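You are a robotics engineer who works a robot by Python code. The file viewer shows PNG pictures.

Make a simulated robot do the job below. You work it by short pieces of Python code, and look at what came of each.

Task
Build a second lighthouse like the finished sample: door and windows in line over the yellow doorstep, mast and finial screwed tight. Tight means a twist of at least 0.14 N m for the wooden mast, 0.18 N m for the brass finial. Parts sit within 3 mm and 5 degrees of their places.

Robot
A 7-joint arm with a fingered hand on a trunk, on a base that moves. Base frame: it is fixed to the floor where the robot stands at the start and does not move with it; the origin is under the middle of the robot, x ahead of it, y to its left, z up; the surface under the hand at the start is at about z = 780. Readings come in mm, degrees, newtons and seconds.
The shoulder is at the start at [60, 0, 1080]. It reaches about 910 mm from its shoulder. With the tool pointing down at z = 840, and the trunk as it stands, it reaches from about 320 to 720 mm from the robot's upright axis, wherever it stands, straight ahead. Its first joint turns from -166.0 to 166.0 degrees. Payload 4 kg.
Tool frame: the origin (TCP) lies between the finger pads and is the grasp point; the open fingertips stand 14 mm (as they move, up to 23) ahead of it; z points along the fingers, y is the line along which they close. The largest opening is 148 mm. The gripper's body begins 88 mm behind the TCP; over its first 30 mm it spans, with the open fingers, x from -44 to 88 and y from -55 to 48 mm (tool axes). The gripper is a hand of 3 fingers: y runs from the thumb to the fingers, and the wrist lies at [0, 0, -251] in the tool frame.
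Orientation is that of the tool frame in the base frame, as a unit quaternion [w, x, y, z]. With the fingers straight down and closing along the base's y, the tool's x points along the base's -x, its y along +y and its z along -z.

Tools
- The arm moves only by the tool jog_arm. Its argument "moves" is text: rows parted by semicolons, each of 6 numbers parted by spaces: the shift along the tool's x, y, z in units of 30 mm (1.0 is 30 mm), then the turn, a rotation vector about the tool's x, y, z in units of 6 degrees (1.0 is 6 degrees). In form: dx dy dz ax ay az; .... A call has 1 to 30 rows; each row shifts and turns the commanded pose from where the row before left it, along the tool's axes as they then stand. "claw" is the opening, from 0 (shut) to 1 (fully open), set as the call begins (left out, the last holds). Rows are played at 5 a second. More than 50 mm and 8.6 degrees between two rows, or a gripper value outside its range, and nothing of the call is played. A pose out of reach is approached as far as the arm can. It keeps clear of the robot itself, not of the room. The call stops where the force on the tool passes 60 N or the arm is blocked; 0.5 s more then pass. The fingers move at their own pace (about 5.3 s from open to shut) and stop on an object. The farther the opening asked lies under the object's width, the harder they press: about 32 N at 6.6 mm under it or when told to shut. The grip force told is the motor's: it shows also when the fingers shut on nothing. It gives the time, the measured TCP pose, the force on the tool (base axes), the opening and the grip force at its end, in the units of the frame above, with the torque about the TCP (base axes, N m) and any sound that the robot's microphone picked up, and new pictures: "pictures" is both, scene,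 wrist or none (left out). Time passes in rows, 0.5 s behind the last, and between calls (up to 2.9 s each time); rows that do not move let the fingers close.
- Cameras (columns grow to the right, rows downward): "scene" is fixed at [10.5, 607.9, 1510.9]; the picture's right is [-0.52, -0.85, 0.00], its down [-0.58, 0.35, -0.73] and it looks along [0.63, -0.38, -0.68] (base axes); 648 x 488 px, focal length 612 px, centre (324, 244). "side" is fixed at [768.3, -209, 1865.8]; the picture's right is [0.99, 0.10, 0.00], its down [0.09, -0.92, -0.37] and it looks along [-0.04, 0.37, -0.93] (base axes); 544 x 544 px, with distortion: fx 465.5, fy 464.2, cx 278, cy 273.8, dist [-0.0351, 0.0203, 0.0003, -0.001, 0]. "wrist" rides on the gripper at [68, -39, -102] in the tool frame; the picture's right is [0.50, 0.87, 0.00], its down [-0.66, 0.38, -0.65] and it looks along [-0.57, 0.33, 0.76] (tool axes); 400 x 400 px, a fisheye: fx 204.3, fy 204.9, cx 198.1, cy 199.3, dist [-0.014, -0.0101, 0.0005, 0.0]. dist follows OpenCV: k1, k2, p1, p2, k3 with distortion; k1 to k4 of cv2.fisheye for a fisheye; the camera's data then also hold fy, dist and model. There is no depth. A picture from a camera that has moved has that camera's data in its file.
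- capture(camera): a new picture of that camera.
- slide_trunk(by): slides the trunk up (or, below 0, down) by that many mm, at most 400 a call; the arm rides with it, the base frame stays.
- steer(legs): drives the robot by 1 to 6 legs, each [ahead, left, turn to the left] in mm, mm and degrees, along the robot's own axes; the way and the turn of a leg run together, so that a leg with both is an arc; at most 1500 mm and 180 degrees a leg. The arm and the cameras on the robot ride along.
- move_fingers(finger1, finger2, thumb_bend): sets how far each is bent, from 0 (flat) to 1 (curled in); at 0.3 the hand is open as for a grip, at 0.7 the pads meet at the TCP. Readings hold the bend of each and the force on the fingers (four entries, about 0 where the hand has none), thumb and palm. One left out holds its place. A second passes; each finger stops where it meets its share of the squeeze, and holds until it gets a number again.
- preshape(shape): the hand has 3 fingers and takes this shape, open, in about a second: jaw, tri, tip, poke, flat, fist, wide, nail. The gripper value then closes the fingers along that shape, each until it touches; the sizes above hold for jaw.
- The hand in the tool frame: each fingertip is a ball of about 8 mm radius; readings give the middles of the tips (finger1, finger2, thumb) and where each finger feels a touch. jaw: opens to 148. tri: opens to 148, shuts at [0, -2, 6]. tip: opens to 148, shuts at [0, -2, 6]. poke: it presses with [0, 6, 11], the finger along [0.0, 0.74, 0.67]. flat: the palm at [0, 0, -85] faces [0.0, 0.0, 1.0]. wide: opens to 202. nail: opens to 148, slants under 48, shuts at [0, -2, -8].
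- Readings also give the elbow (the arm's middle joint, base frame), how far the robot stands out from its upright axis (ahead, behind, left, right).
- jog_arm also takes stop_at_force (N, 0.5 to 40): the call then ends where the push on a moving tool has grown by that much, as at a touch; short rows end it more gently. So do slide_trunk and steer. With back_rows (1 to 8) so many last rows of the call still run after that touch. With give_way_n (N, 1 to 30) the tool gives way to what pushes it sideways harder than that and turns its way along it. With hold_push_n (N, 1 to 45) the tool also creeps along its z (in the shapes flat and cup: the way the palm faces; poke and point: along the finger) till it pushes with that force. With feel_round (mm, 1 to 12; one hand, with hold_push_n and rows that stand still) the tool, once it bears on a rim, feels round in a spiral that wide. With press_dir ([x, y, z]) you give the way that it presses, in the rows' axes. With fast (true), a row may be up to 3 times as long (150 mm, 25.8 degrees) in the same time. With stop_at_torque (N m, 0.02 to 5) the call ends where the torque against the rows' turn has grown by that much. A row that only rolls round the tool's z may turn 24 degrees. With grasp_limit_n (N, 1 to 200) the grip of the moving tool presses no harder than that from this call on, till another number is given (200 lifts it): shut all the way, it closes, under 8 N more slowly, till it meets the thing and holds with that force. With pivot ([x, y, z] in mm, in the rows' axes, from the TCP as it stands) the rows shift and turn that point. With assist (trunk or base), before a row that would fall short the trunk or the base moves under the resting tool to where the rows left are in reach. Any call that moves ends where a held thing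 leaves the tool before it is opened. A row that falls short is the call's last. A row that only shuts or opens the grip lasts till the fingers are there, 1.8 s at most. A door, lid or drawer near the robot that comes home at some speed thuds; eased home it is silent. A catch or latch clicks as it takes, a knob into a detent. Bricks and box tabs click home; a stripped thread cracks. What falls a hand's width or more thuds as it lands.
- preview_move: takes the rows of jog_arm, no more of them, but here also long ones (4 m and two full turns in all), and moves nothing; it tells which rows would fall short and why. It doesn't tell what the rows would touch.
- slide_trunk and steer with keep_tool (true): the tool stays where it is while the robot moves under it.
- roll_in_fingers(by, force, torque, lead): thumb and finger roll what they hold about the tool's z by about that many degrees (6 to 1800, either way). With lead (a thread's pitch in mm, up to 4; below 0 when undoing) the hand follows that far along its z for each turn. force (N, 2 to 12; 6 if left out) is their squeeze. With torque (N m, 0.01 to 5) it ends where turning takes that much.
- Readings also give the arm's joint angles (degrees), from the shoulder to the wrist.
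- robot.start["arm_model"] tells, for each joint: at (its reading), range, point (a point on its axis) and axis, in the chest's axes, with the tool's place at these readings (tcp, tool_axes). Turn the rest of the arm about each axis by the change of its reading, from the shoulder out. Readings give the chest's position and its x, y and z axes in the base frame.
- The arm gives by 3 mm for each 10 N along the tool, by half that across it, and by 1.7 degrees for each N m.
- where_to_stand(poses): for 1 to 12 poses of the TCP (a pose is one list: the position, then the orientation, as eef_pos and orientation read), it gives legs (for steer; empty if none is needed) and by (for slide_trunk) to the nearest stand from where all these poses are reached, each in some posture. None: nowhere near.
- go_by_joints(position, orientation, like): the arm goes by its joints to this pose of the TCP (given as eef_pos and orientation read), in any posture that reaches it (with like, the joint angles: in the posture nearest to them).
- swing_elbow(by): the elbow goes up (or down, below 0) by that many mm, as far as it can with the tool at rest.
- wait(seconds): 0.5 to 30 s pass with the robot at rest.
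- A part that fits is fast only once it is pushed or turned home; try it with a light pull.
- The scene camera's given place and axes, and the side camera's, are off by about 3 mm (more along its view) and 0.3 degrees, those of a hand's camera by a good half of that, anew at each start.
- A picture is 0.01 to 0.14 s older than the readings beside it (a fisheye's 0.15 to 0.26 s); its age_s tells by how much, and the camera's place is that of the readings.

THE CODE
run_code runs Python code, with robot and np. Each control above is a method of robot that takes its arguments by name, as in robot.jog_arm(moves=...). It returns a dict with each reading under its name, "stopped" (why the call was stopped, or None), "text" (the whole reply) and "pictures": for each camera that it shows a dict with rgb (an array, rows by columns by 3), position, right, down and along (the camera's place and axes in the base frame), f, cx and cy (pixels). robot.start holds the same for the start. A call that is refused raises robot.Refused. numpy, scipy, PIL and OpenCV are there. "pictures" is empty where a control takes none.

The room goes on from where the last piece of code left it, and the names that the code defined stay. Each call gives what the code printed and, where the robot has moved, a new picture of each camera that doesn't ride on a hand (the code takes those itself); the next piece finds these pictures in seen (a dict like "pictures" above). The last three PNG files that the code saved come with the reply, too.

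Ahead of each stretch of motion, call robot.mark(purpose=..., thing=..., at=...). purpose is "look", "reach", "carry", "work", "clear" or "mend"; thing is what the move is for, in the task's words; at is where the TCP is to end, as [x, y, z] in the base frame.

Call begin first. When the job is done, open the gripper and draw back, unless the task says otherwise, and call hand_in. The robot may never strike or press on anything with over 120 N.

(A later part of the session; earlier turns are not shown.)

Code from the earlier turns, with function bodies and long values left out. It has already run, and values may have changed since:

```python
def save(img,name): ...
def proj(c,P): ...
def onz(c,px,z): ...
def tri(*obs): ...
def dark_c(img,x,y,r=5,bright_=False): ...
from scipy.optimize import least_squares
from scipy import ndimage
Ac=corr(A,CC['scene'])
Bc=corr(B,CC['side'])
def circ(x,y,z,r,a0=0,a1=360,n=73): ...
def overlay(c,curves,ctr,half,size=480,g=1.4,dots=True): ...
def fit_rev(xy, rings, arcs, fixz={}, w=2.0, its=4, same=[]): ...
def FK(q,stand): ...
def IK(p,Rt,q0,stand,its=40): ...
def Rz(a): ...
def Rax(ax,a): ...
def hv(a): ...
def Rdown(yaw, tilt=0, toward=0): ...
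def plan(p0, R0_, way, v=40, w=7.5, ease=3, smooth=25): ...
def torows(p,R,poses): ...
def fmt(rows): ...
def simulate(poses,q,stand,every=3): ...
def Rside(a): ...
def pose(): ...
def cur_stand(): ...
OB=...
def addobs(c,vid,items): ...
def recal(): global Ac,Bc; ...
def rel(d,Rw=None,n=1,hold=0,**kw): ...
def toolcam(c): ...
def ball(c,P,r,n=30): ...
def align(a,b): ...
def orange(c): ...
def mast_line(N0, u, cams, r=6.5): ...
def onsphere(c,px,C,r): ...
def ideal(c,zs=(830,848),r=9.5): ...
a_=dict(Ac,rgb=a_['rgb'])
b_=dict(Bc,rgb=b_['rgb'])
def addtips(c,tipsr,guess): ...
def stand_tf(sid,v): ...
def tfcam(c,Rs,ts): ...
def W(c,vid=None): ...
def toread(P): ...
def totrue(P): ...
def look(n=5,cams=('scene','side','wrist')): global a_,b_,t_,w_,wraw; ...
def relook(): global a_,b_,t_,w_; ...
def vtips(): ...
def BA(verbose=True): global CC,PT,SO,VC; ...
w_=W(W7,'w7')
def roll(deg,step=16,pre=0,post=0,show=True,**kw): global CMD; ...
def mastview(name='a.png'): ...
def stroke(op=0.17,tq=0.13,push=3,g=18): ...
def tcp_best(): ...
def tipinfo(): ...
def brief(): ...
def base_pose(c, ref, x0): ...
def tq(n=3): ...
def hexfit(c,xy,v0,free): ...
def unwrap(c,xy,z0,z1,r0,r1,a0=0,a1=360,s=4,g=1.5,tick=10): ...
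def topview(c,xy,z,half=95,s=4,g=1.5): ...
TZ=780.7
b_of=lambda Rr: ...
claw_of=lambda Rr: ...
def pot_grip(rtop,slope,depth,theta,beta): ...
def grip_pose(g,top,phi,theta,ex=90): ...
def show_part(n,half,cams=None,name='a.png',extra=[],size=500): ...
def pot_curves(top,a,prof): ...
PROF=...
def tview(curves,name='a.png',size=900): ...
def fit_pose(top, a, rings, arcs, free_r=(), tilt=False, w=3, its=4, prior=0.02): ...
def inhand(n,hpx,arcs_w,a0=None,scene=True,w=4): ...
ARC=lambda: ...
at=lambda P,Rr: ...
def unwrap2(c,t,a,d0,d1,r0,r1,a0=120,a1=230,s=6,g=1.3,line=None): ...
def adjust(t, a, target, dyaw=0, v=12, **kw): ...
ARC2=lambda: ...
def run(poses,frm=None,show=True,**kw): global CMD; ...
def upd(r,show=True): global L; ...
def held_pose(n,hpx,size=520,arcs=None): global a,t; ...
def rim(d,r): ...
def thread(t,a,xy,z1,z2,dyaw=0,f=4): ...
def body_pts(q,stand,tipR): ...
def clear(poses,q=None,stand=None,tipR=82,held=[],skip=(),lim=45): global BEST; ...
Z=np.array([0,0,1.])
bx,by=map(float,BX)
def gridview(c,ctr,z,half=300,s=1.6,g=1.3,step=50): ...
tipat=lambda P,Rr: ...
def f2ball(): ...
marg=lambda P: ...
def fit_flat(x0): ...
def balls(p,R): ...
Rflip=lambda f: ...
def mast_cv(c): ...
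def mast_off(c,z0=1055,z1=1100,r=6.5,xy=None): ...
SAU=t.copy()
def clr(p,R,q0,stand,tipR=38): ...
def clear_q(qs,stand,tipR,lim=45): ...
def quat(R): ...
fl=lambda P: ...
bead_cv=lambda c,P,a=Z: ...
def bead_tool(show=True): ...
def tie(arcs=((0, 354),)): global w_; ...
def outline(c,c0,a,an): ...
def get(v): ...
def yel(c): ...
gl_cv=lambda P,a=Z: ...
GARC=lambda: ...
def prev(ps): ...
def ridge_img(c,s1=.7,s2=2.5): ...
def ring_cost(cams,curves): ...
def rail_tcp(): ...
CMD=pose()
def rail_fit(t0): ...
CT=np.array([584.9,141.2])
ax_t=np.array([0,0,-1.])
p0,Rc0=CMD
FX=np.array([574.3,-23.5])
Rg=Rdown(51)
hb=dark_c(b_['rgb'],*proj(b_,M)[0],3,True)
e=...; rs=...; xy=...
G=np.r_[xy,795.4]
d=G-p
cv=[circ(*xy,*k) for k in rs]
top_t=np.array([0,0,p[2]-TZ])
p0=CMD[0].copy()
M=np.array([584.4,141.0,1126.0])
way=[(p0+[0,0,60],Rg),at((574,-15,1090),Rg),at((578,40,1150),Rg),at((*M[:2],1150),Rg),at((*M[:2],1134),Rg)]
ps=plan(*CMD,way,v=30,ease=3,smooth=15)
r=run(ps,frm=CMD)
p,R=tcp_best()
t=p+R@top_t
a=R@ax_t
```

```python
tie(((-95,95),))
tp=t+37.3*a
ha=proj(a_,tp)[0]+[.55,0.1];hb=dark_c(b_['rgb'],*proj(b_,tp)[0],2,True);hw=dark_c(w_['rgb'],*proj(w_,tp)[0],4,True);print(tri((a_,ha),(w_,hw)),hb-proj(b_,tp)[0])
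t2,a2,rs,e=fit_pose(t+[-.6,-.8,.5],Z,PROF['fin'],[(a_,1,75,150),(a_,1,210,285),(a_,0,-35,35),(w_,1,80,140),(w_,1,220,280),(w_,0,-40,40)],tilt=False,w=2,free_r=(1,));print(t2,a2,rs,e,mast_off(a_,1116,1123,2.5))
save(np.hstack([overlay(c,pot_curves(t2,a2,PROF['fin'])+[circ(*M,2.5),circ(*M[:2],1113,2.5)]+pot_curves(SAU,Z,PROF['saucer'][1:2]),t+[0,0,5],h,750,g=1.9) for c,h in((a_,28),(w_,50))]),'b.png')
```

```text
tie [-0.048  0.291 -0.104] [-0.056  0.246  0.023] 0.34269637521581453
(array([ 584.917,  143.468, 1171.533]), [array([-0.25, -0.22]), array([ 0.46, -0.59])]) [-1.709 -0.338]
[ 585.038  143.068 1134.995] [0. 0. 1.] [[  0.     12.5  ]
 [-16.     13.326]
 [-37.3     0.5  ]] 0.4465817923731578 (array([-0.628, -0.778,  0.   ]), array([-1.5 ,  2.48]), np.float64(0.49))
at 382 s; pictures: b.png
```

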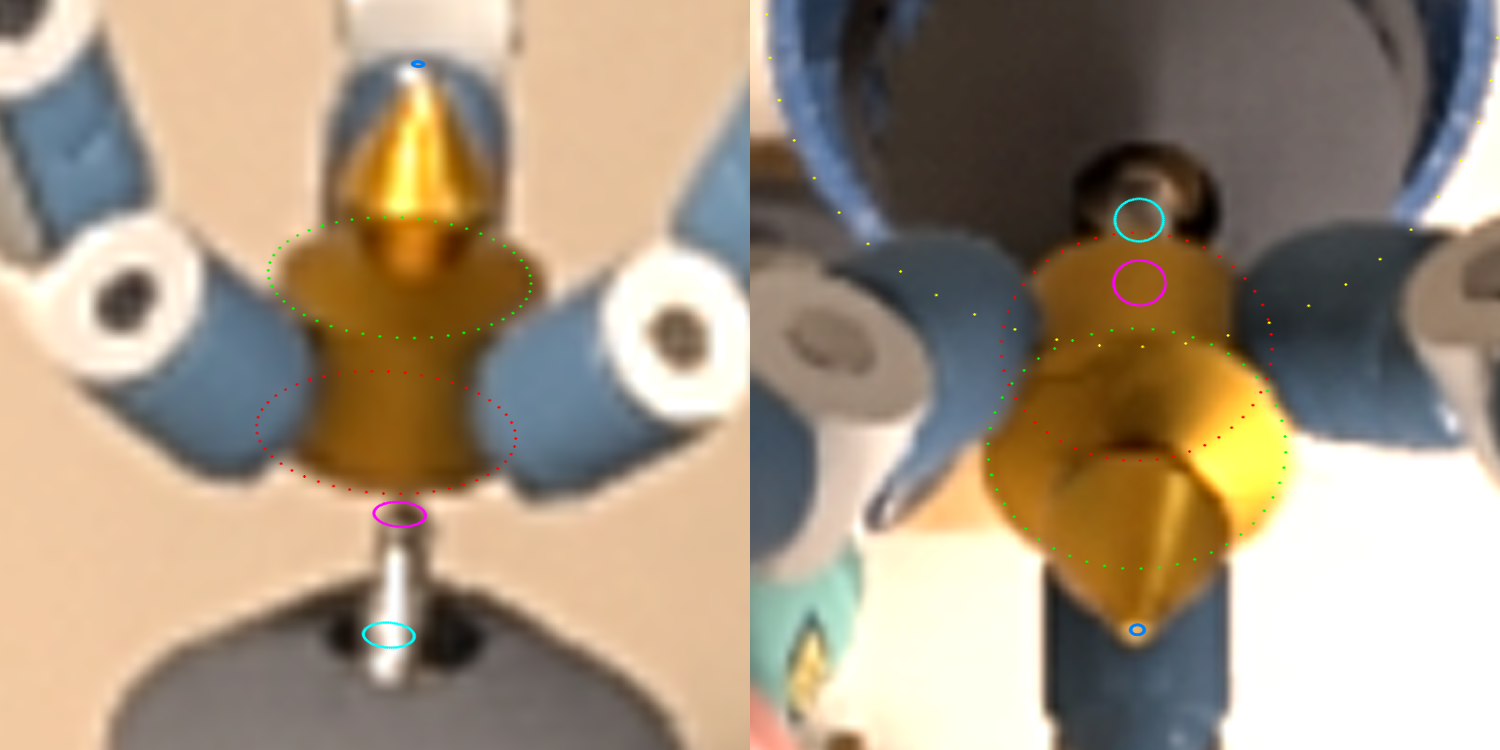

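```python
t=np.r_[M[:2]+[.45,1.5],1135.0];top_t=R.T@(t-p)
p0=CMD[0].copy();ps=[(p0+[-.45,-1.5,-z],CMD[1]) for z in(2,4.5,7,9,11,13,15,17,19,21)]
r=run(ps,frm=CMD,stop_at_force=3)
look();p,R=tcp_best();t=p+R@top_t;print(t,p)
def fin_view(t,name='b.png'): save(np.hstack([overlay(c,pot_curves(t,Z,PROF['fin'])+[circ(*M[:2],1113.3,7.6)]+pot_curves(SAU,Z,PROF['saucer'][1:2]),np.r_[M[:2],1128],h,750,g=1.9) for c,h in((a_,32),(w_,70))]),name)
fin_view(t)
```

```text
t 384.5 stop stopped in row 10: the force on the tool changed by as much as was ask | p [585.9, 140.6, 1132.1] F [0.7, -0.7, 0.0] T [0.01, 0.0, 0.02] open 21.1 grip 10.2 
  bend [0.65, 0.65, 0.64] ff [9.4, 9.9, 0.1, 0.0, 9.3, 0.0] tips [[16.0, 8.8, 5.3], [-14.5, 8.4, 5.8], [-0.9, -18.1, 5.0]] 
  q [11.7, 8.2, 19.3, 105.7, -3.1, 66.5, -132.5] {'touch': [[12.5, 5.4, 6.3], [-9.7, 5.8, 6.1], [1.5, -12.6, 5.2]]}
[ 584.964  139.918 1117.25 ] [ 585.299  141.112 1132.014]
at 385 s; pictures: scene, side, b.png
```

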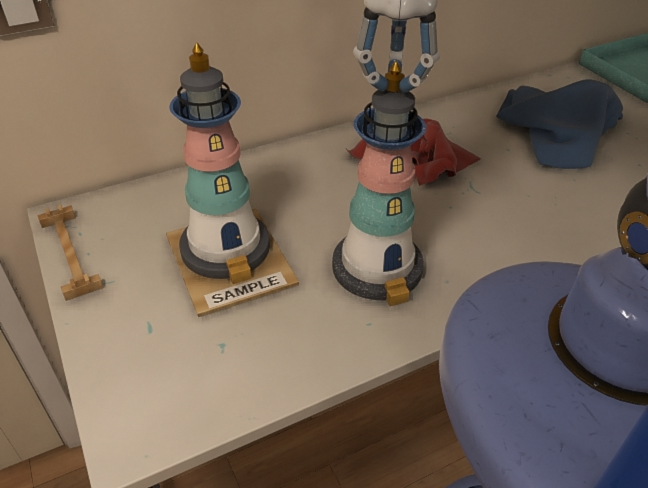

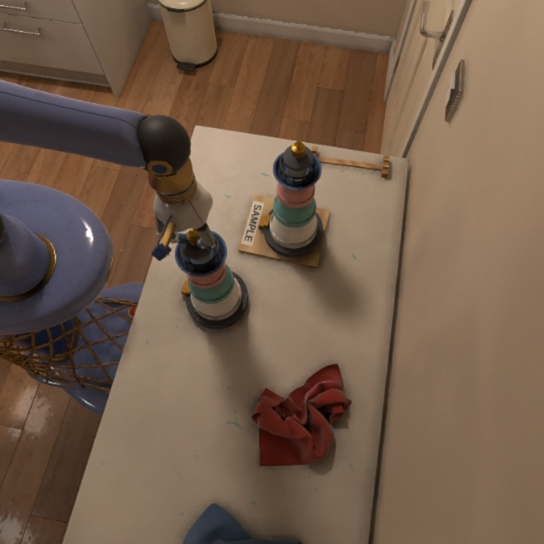

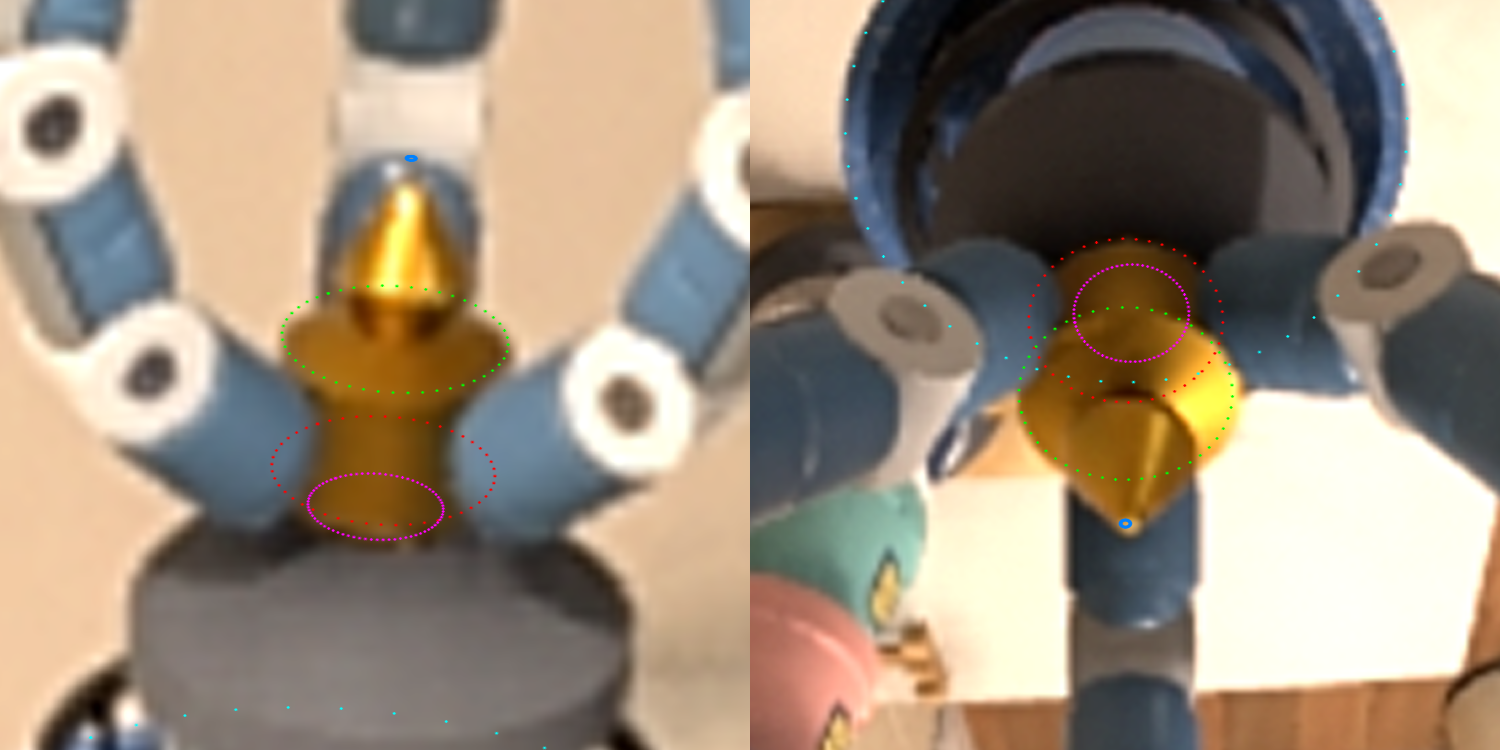

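```python
robot.mark(purpose='work',thing='brass finial',at=fl([*M[:2],1129]))
r=roll(295,17,hold_push_n=3,stop_at_torque=0.12,grasp_limit_n=14);brief()
look();p,R=tcp_best();t=p+R@top_t;print(t,p,r.get('heard'))
fin_view(t)
```

```text
t 388.6 stop  | p [583.6, 140.7, 1129.9] F [1.0, 0.0, 0.3] T [-0.02, 0.02, 0.03] open 21.1 grip 14.2 
  bend [0.65, 0.65, 0.64] ff [13.4, 12.7, 0.1, 0.0, 12.7, 0.0] tips [[15.5, 9.1, 5.6], [-14.5, 8.4, 5.8], [-0.9, -18.1, 5.0]] 
  q [-9.9, 7.9, -4.7, 105.8, 0.7, 66.4, 159.1] {'touch': [[11.3, 6.3, 5.8], [-10.6, 6.0, 4.9], [1.4, -12.5, 3.9]]}
t 388.6 j7 159.1 z 1129.9 F [1.0, 0.0, 0.3] Tz 0.03 ff [13.4, 12.7, 12.7] grip 14.2 ctr [ 0.  -0.2] twist [ 1. -1. -3.] r [18.  16.9 17.9]  
[ 584.836  140.099 1115.777] [ 583.947  140.939 1130.542] None
at 389 s; pictures: scene, side, b.png
```

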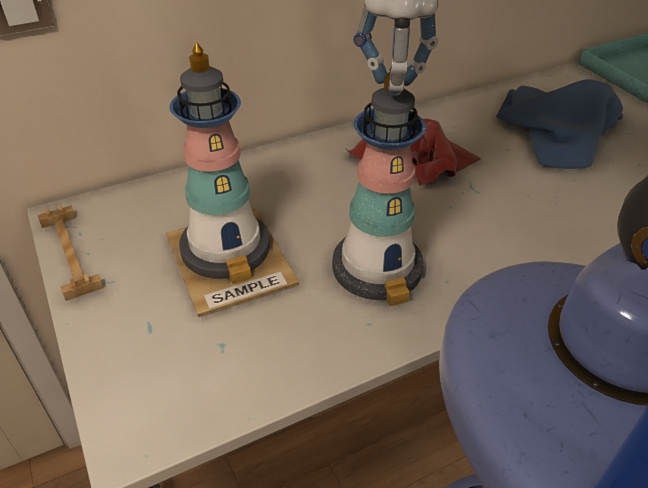

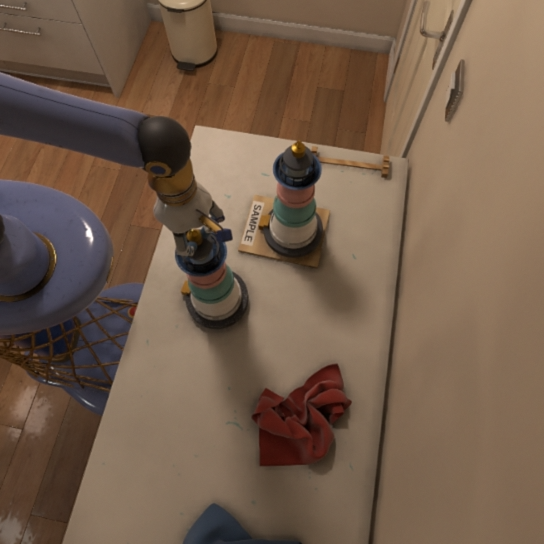

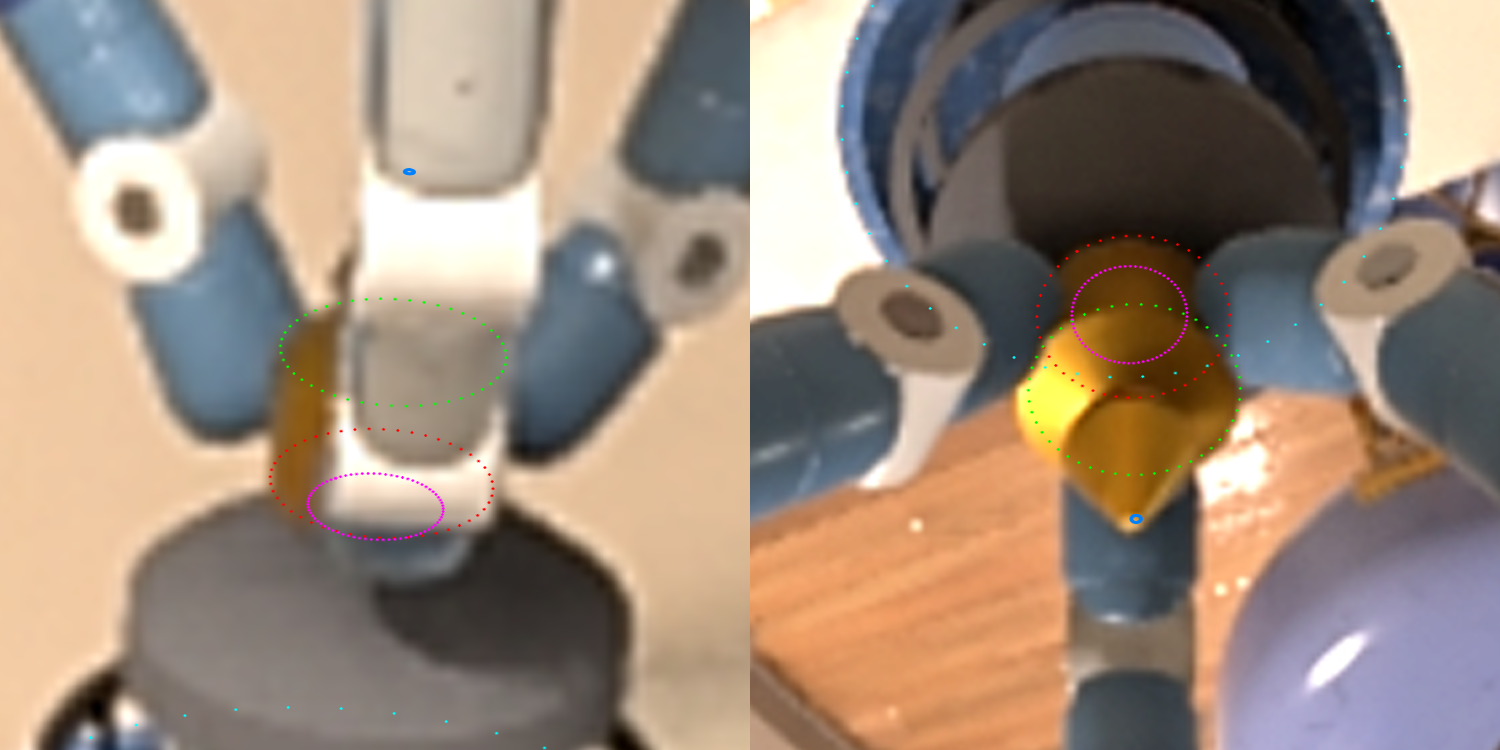

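```python
def fin_off():
    # finial's place in the tool frame, from the wrist picture
    t0=np.array([0,0,15.]);t,a,rs,e=fit_pose(t0,[0,0,1],[(0,12.7),(16,13.2)],[(t_,1,75,135),(t_,1,225,285)],w=4);return t,e
r=roll(-320,24,pre=1,claw=0.21);look();p,R=tcp_best();print(p,fin_off())
fin_view(np.r_[M[:2],1115.3],'a.png')
tie(((-95,95),));pw=w_['position']-R@t_['position'];print(pw)
```

```text
t 392.9 stop  | p [584.1, 140.1, 1129.1] F [-0.2, -0.8, 0.5] T [0.02, -0.01, 0.0] open 29.3 grip 0.0 
  bend [0.61, 0.61, 0.62] ff [0.0, 0.0, 0.0, 0.0, 0.1, 0.1] tips [[21.6, 12.1, 6.2], [-20.6, 12.0, 5.9], [0.1, -23.1, 6.9]] 
  q [11.6, 8.2, 19.2, 106.1, -3.1, 66.0, -157.9] {}
[ 583.77   140.577 1129.147] (array([-0.4  , -0.407, 14.094]), np.float64(0.15048046049469085))
tie [ 0.111  1.001 -1.376] [ 0.226  0.586 -0.321] 0.2646813225992096
[ 583.629  141.649 1128.887]
at 393 s; pictures: scene, side, a.png
```

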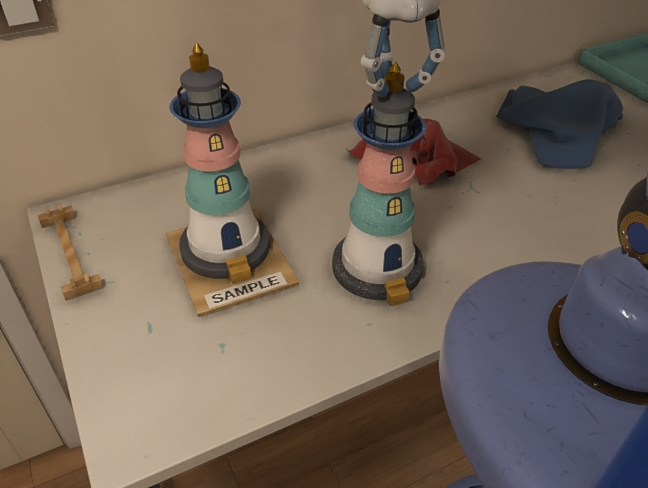

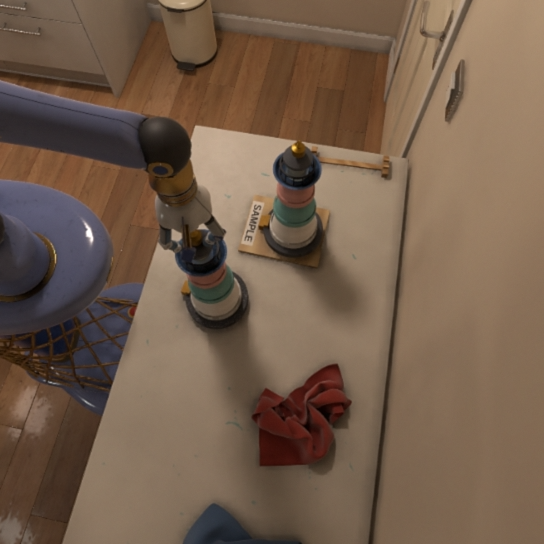

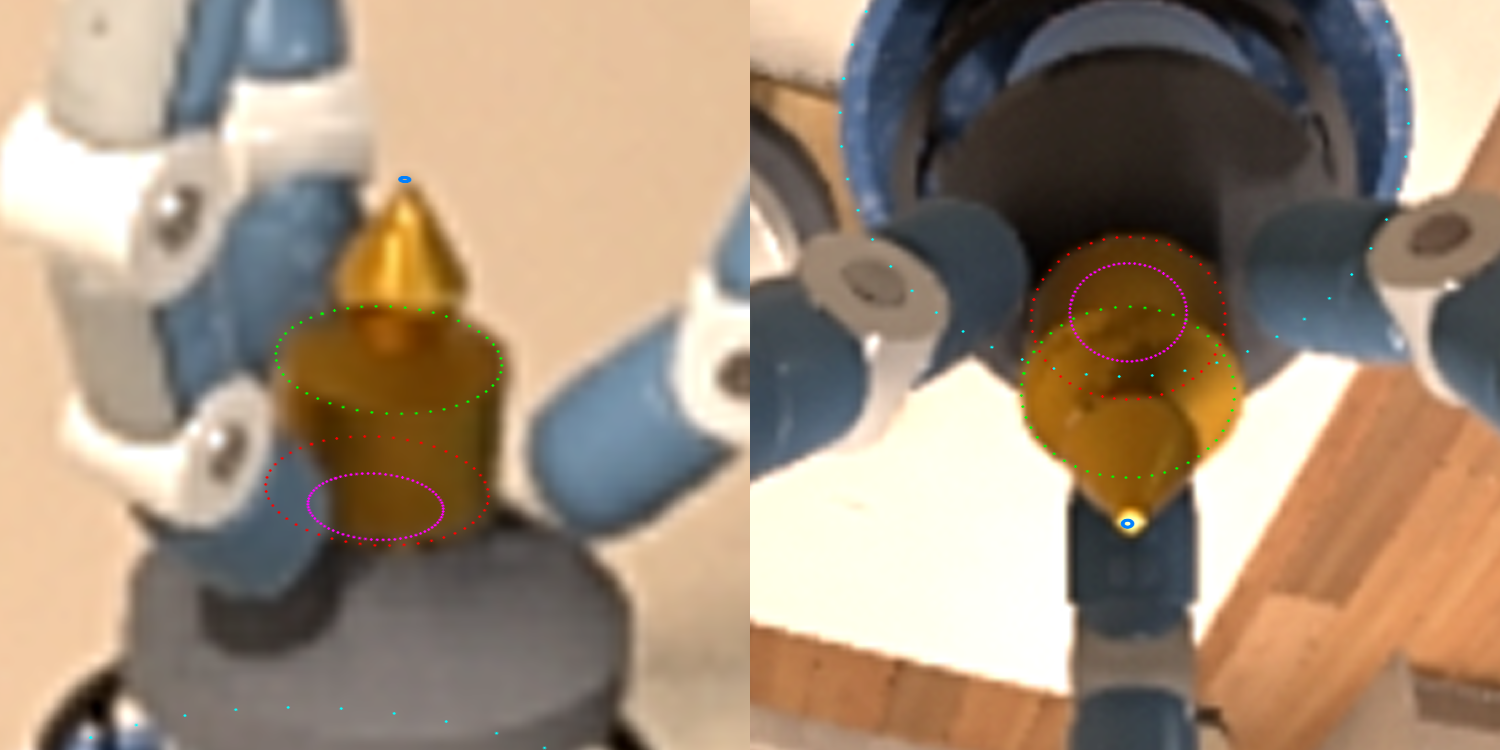

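```python
A1=a_
def close_on(g,dz=0):
    o,e=fin_off();row=np.r_[np.clip(o[:2],-1.5,1.5)*.7/30,dz/30,0,0,0]
    r=upd(robot.jog_arm(moves=fmt([row,np.zeros(6),np.zeros(6)]),claw=0,grasp_limit_n=g),False);brief()
close_on(18)
r=roll(320,17,hold_push_n=3,stop_at_torque=0.12);brief()
look();p,R=tcp_best();print(p,fin_off())
fin_view(np.r_[M[:2],1114.3])
```

```text
t 394.7 j7 -157.7 z 1128.7 F [0.2, -0.3, 0.6] Tz 0.0 ff [14.9, 14.6, 16.2] grip 17.7 ctr [0.2 0.5] twist [ 1. -1. -1.] r [16.8 16.5 17.1]  
t 399.0 stop  | p [584.0, 141.2, 1126.5] F [-0.8, -0.2, 3.9] T [0.0, -0.03, 0.03] open 19.7 grip 18.1 
  bend [0.65, 0.66, 0.65] ff [16.5, 16.2, 0.1, 0.0, 20.9, 0.1] tips [[15.6, 9.2, 4.9], [-15.3, 7.9, 5.1], [0.0, -16.6, 5.1]] 
  q [-12.0, 8.0, -7.0, 106.3, 1.1, 65.7, 158.6] {'touch': [[11.7, 5.3, 5.3], [-11.4, 4.2, 4.8], [-0.6, -12.4, 6.5]]}
t 399.0 j7 158.6 z 1126.5 F [-0.8, -0.2, 3.9] Tz 0.03 ff [16.5, 16.2, 20.9] grip 18.1 ctr [0.1 0.2] twist [ 0.  3. -0.] r [17.9 17.2 16.8]  
[ 583.693  140.636 1126.564] (array([-0.033, -0.664, 12.097]), np.float64(0.18427972083570812))
at 399 s; pictures: scene, side, b.png
```

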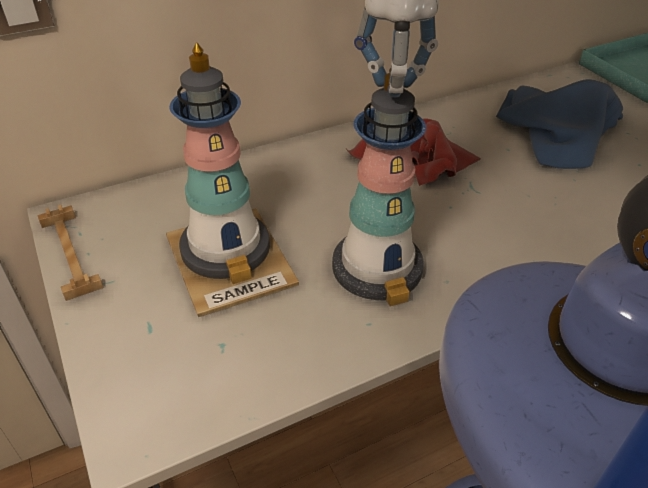

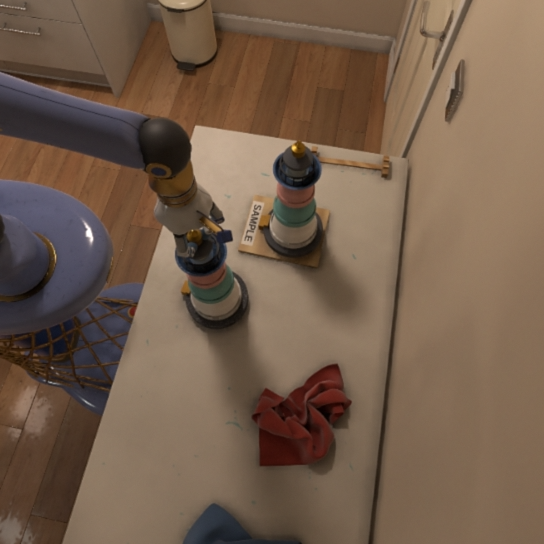

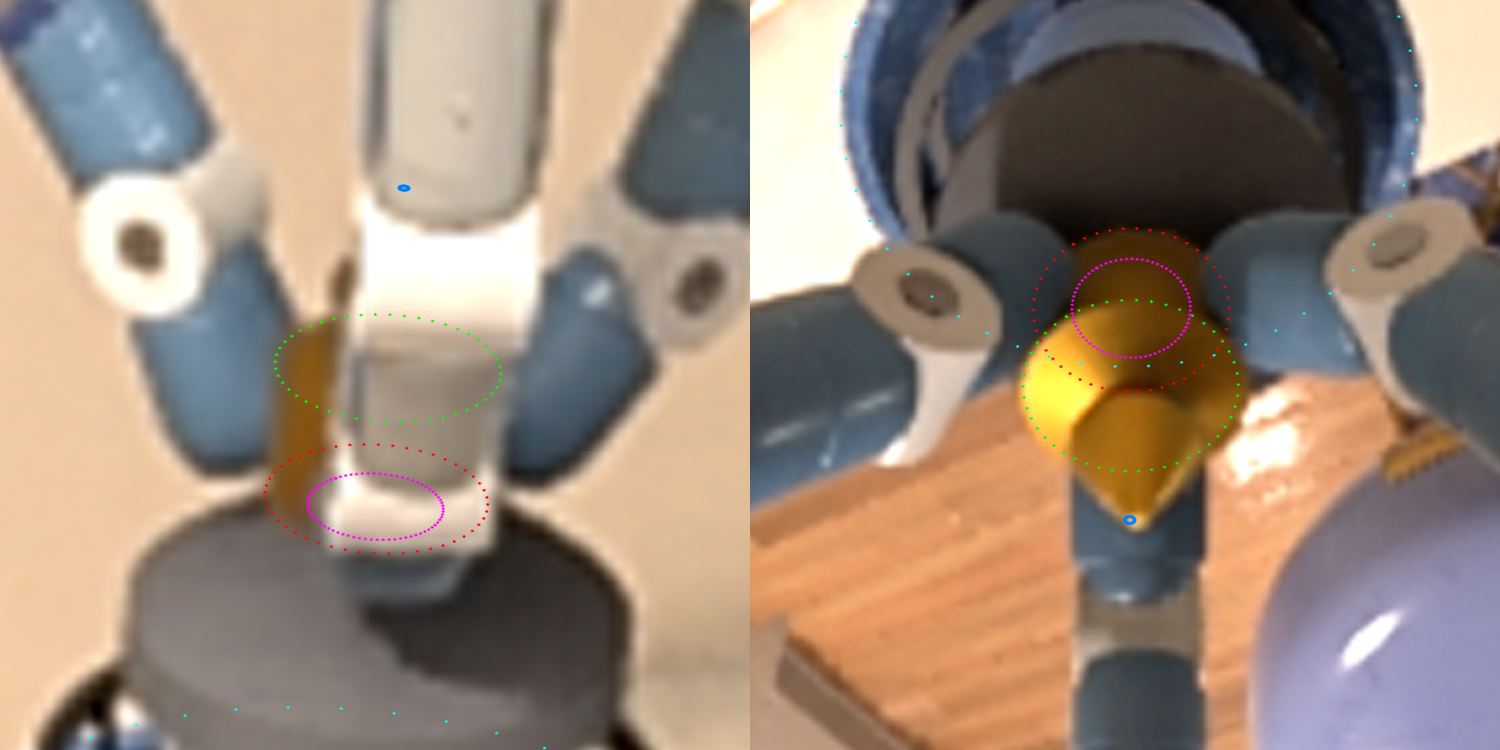

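```python
def back(deg,ztar):
    global CMD
    dz=pose()[0][2]-0.7-ztar;n=int(np.ceil(deg/24));rows=[np.zeros(6),np.array([0,0,dz/30,0,0,0])]+[np.array([0,0,0,0,0,-deg/n/6])]*n
    r=upd(robot.jog_arm(moves=fmt(rows),claw=0.21),False);CMD=pose();brief()
def fin_dz(A,B):
    q0=proj(A,np.r_[M[:2],1143])[0];J=proj(A,np.r_[M[:2],1144])[0]-q0
    Y,X=np.mgrid[-9:10,-1:9];f=lambda c:ndimage.gaussian_filter((c['rgb'][...,0].astype(float)-c['rgb'][...,2])/(c['rgb'].astype(float).sum(2)+1),.6)
    a0=ndimage.map_coordinates(f(A),[Y+q0[1],X+q0[0]]);fb=f(B)
    s=least_squares(lambda v:(ndimage.map_coordinates(fb,[Y+q0[1]+v[0]*J[1],X+q0[0]+v[0]*J[0]+v[1]])-a0).ravel(),[-.5,0.01],diff_step=1e-2);return s.x
back(320,1129.0);look();p,R=tcp_best();print(p,fin_off(),fin_dz(A1,a_))
fin_view(np.r_[M[:2],1114.3],'a.png')
```

```text
t 403.6 j7 -157.8 z 1128.6 F [0.4, 0.6, 0.6] Tz 0.01 ff [0.1, 0.0, 0.1] grip 0.1 ctr [-0.4  0.2] twist [1. 0. 0.] r [23.7 23.5 23.8]  
[ 584.972  142.345 1128.936] (array([ 0.432, -0.597, 14.768]), np.float64(0.27776729952226203)) [-0.918  0.072]
at 404 s; pictures: scene, side, a.png
```

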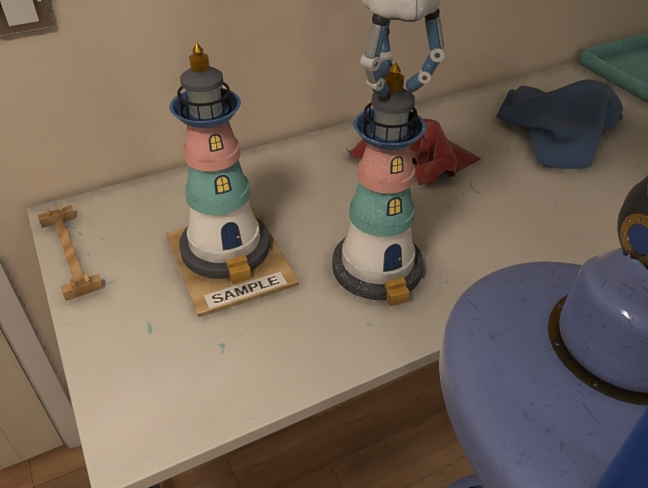

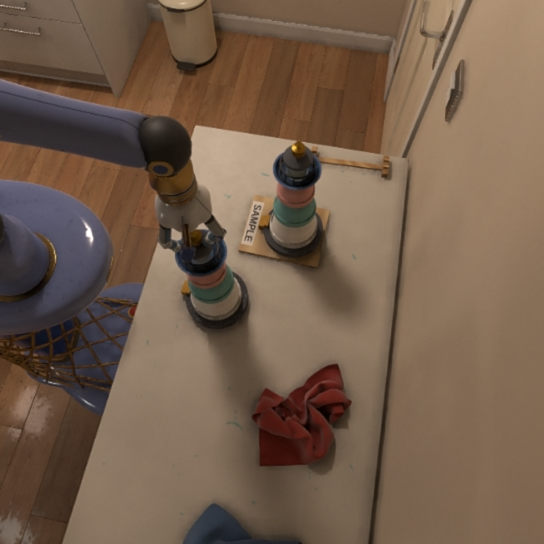

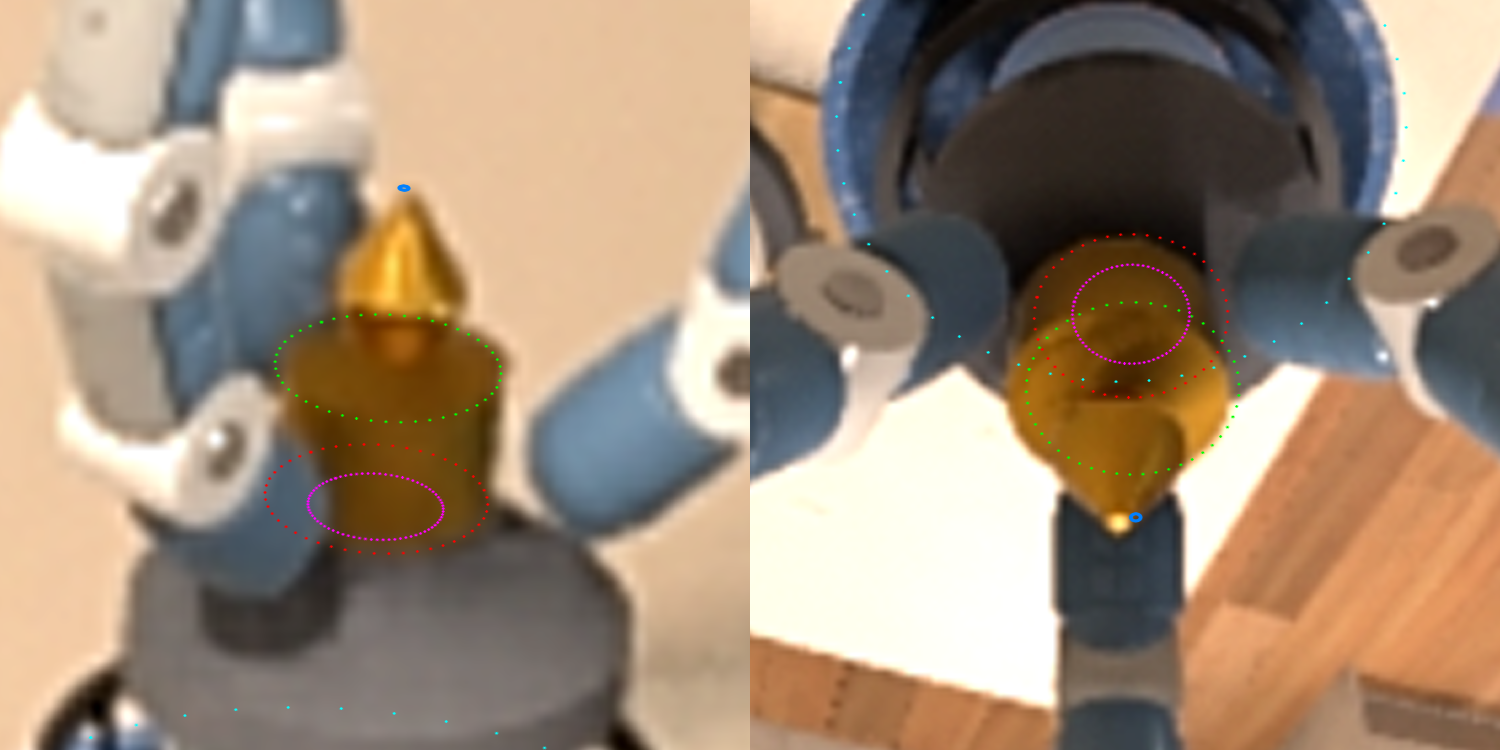

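```python
A2=a_
close_on(20)
r=roll(320,14,hold_push_n=3,stop_at_torque=0.12);brief()
look();p,R=tcp_best();print(p,fin_off())
fin_view(np.r_[M[:2],1113.4])
```

```text
t 405.0 j7 -157.9 z 1130.4 F [-0.9, 0.2, 0.2] Tz -0.01 ff [12.0, 12.3, 12.6] grip 13.7 ctr [ 0.7 -0.6] twist [ 4. -1. -0.] r [17.1 16.5 18.1]  
t 410.1 stop  | p [583.9, 140.2, 1126.3] F [-2.6, -0.3, 2.6] T [-0.01, -0.03, 0.03] open 21.1 grip 20.3 
  bend [0.65, 0.66, 0.64] ff [18.4, 18.6, 0.0, 0.0, 20.8, 0.0] tips [[15.1, 8.8, 4.8], [-14.0, 8.2, 5.1], [0.7, -18.7, 4.9]] 
  q [-13.4, 8.1, -8.5, 106.3, 1.3, 65.7, 158.4] {'touch': [[11.2, 4.7, 5.2], [-9.8, 5.2, 4.8], [0.1, -13.4, 5.4]]}
t 410.1 j7 158.4 z 1126.3 F [-2.6, -0.3, 2.6] Tz 0.03 ff [18.4, 18.6, 20.8] grip 20.3 ctr [ 0.6 -0.6] twist [ 3. -1.  0.] r [17.3 17.  18.1]  
[ 584.378  140.638 1126.658] (array([ 0.145, -1.029, 13.501]), np.float64(0.19678795380655068))
at 410 s; pictures: scene, side, b.png
```

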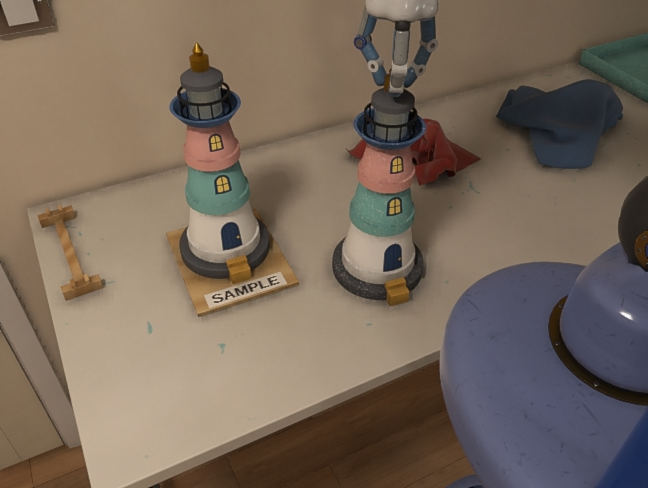

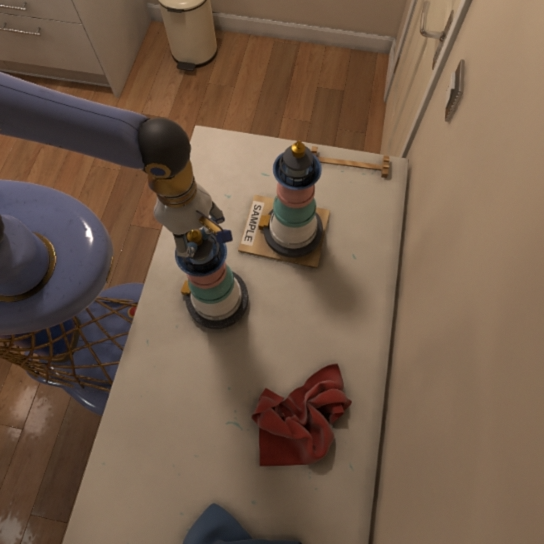

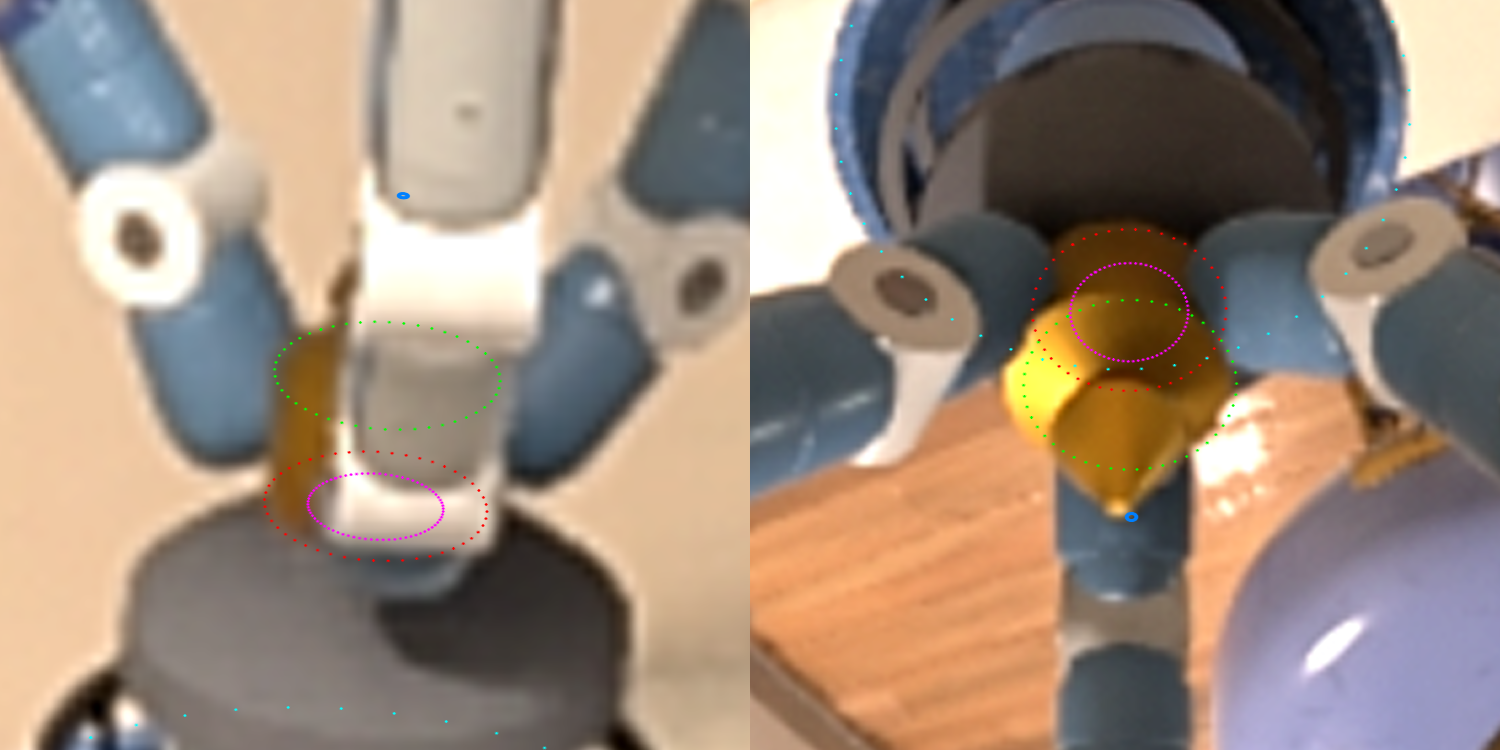

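```python
back(320,1128.0);look();p,R=tcp_best();o=fin_off();print(p,o,R@o[0],fin_dz(A2,a_))
fin_view(np.r_[M[:2],1113.4],'a.png')
```

```text
t 414.5 j7 -158.5 z 1129.0 F [-0.5, 0.1, -0.1] Tz -0.01 ff [0.0, 0.1, 0.0] grip 0.1 ctr [-0.1  0.6] twist [1. 1. 2.] r [23.6 24.  23.7]  
[ 584.846  140.757 1128.836] (array([-0.038,  0.087, 15.287]), np.float64(0.24143680196017572)) [ -0.095   0.061 -15.287] [-0.753 -0.035]
at 415 s; pictures: scene, side, a.png
```

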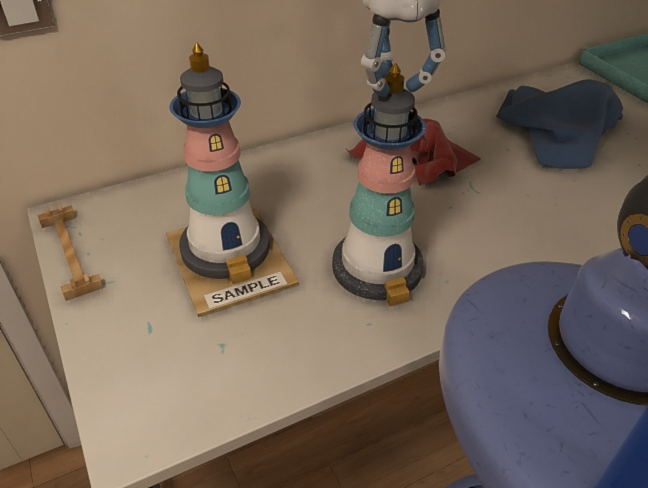

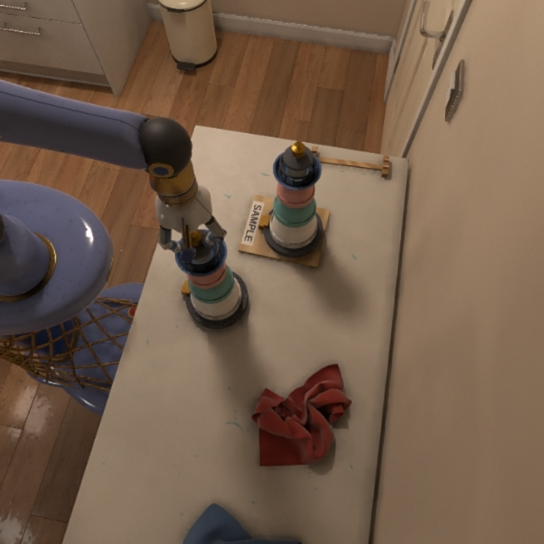

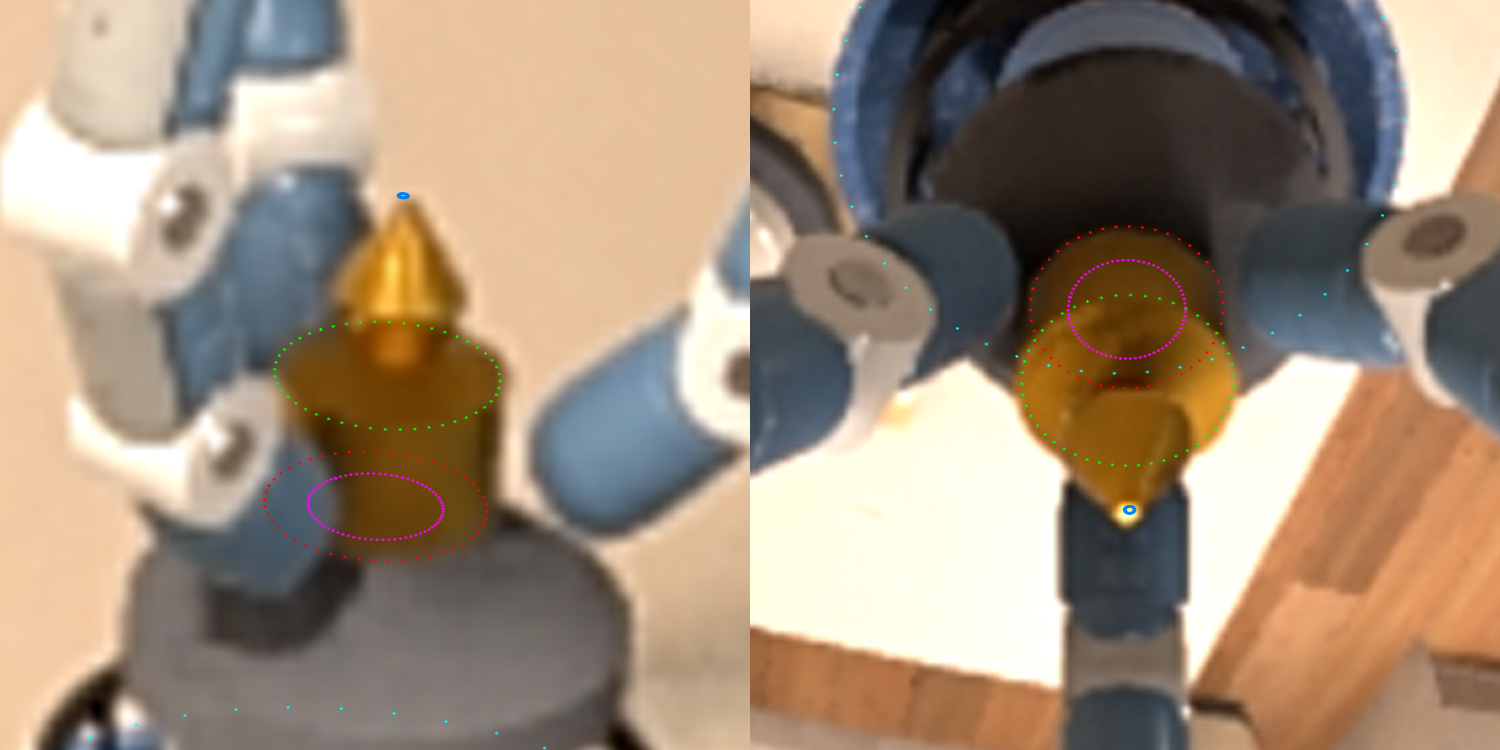

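```python
A3=a_
close_on(22,dz=0.5)
r=roll(315,11,pre=1,hold_push_n=4,stop_at_torque=0.12);brief()
look();p,R=tcp_best();print(p,fin_off())
fin_view(np.r_[M[:2],1113.0])
```

```text
t 415.9 j7 -158.1 z 1126.4 F [-0.6, -0.4, -0.1] Tz -0.01 ff [14.4, 14.1, 14.2] grip 15.3 ctr [ 0.3 -0. ] twist [ 4.  1. -1.] r [17.4 16.3 17.8]  
t 422.4 stop  | p [584.0, 140.3, 1125.5] F [-1.4, -1.4, 3.7] T [0.01, 0.01, -0.01] open 23.4 grip 21.8 
  bend [0.66, 0.66, 0.63] ff [19.1, 19.4, 0.0, 0.0, 22.6, 0.0] tips [[14.9, 8.2, 4.8], [-14.4, 7.6, 5.0], [0.1, -17.8, 5.4]] 
  q [-14.0, 8.2, -9.2, 106.5, 1.3, 65.4, 153.2] {'touch': [[11.8, 5.7, 5.3], [-11.4, 5.0, 4.8], [-0.2, -13.6, 5.1]]}
t 422.4 j7 153.2 z 1125.5 F [-1.4, -1.4, 3.7] Tz -0.01 ff [19.1, 19.4, 22.6] grip 21.8 ctr [ 0.2 -0.7] twist [ 1.  0. -0.] r [17.2 16.8 17.1]  
[ 584.098  140.9   1125.437] (array([-0.254, -0.953, 12.337]), np.float64(0.14159767733696835))
at 422 s; pictures: scene, side, b.png
```

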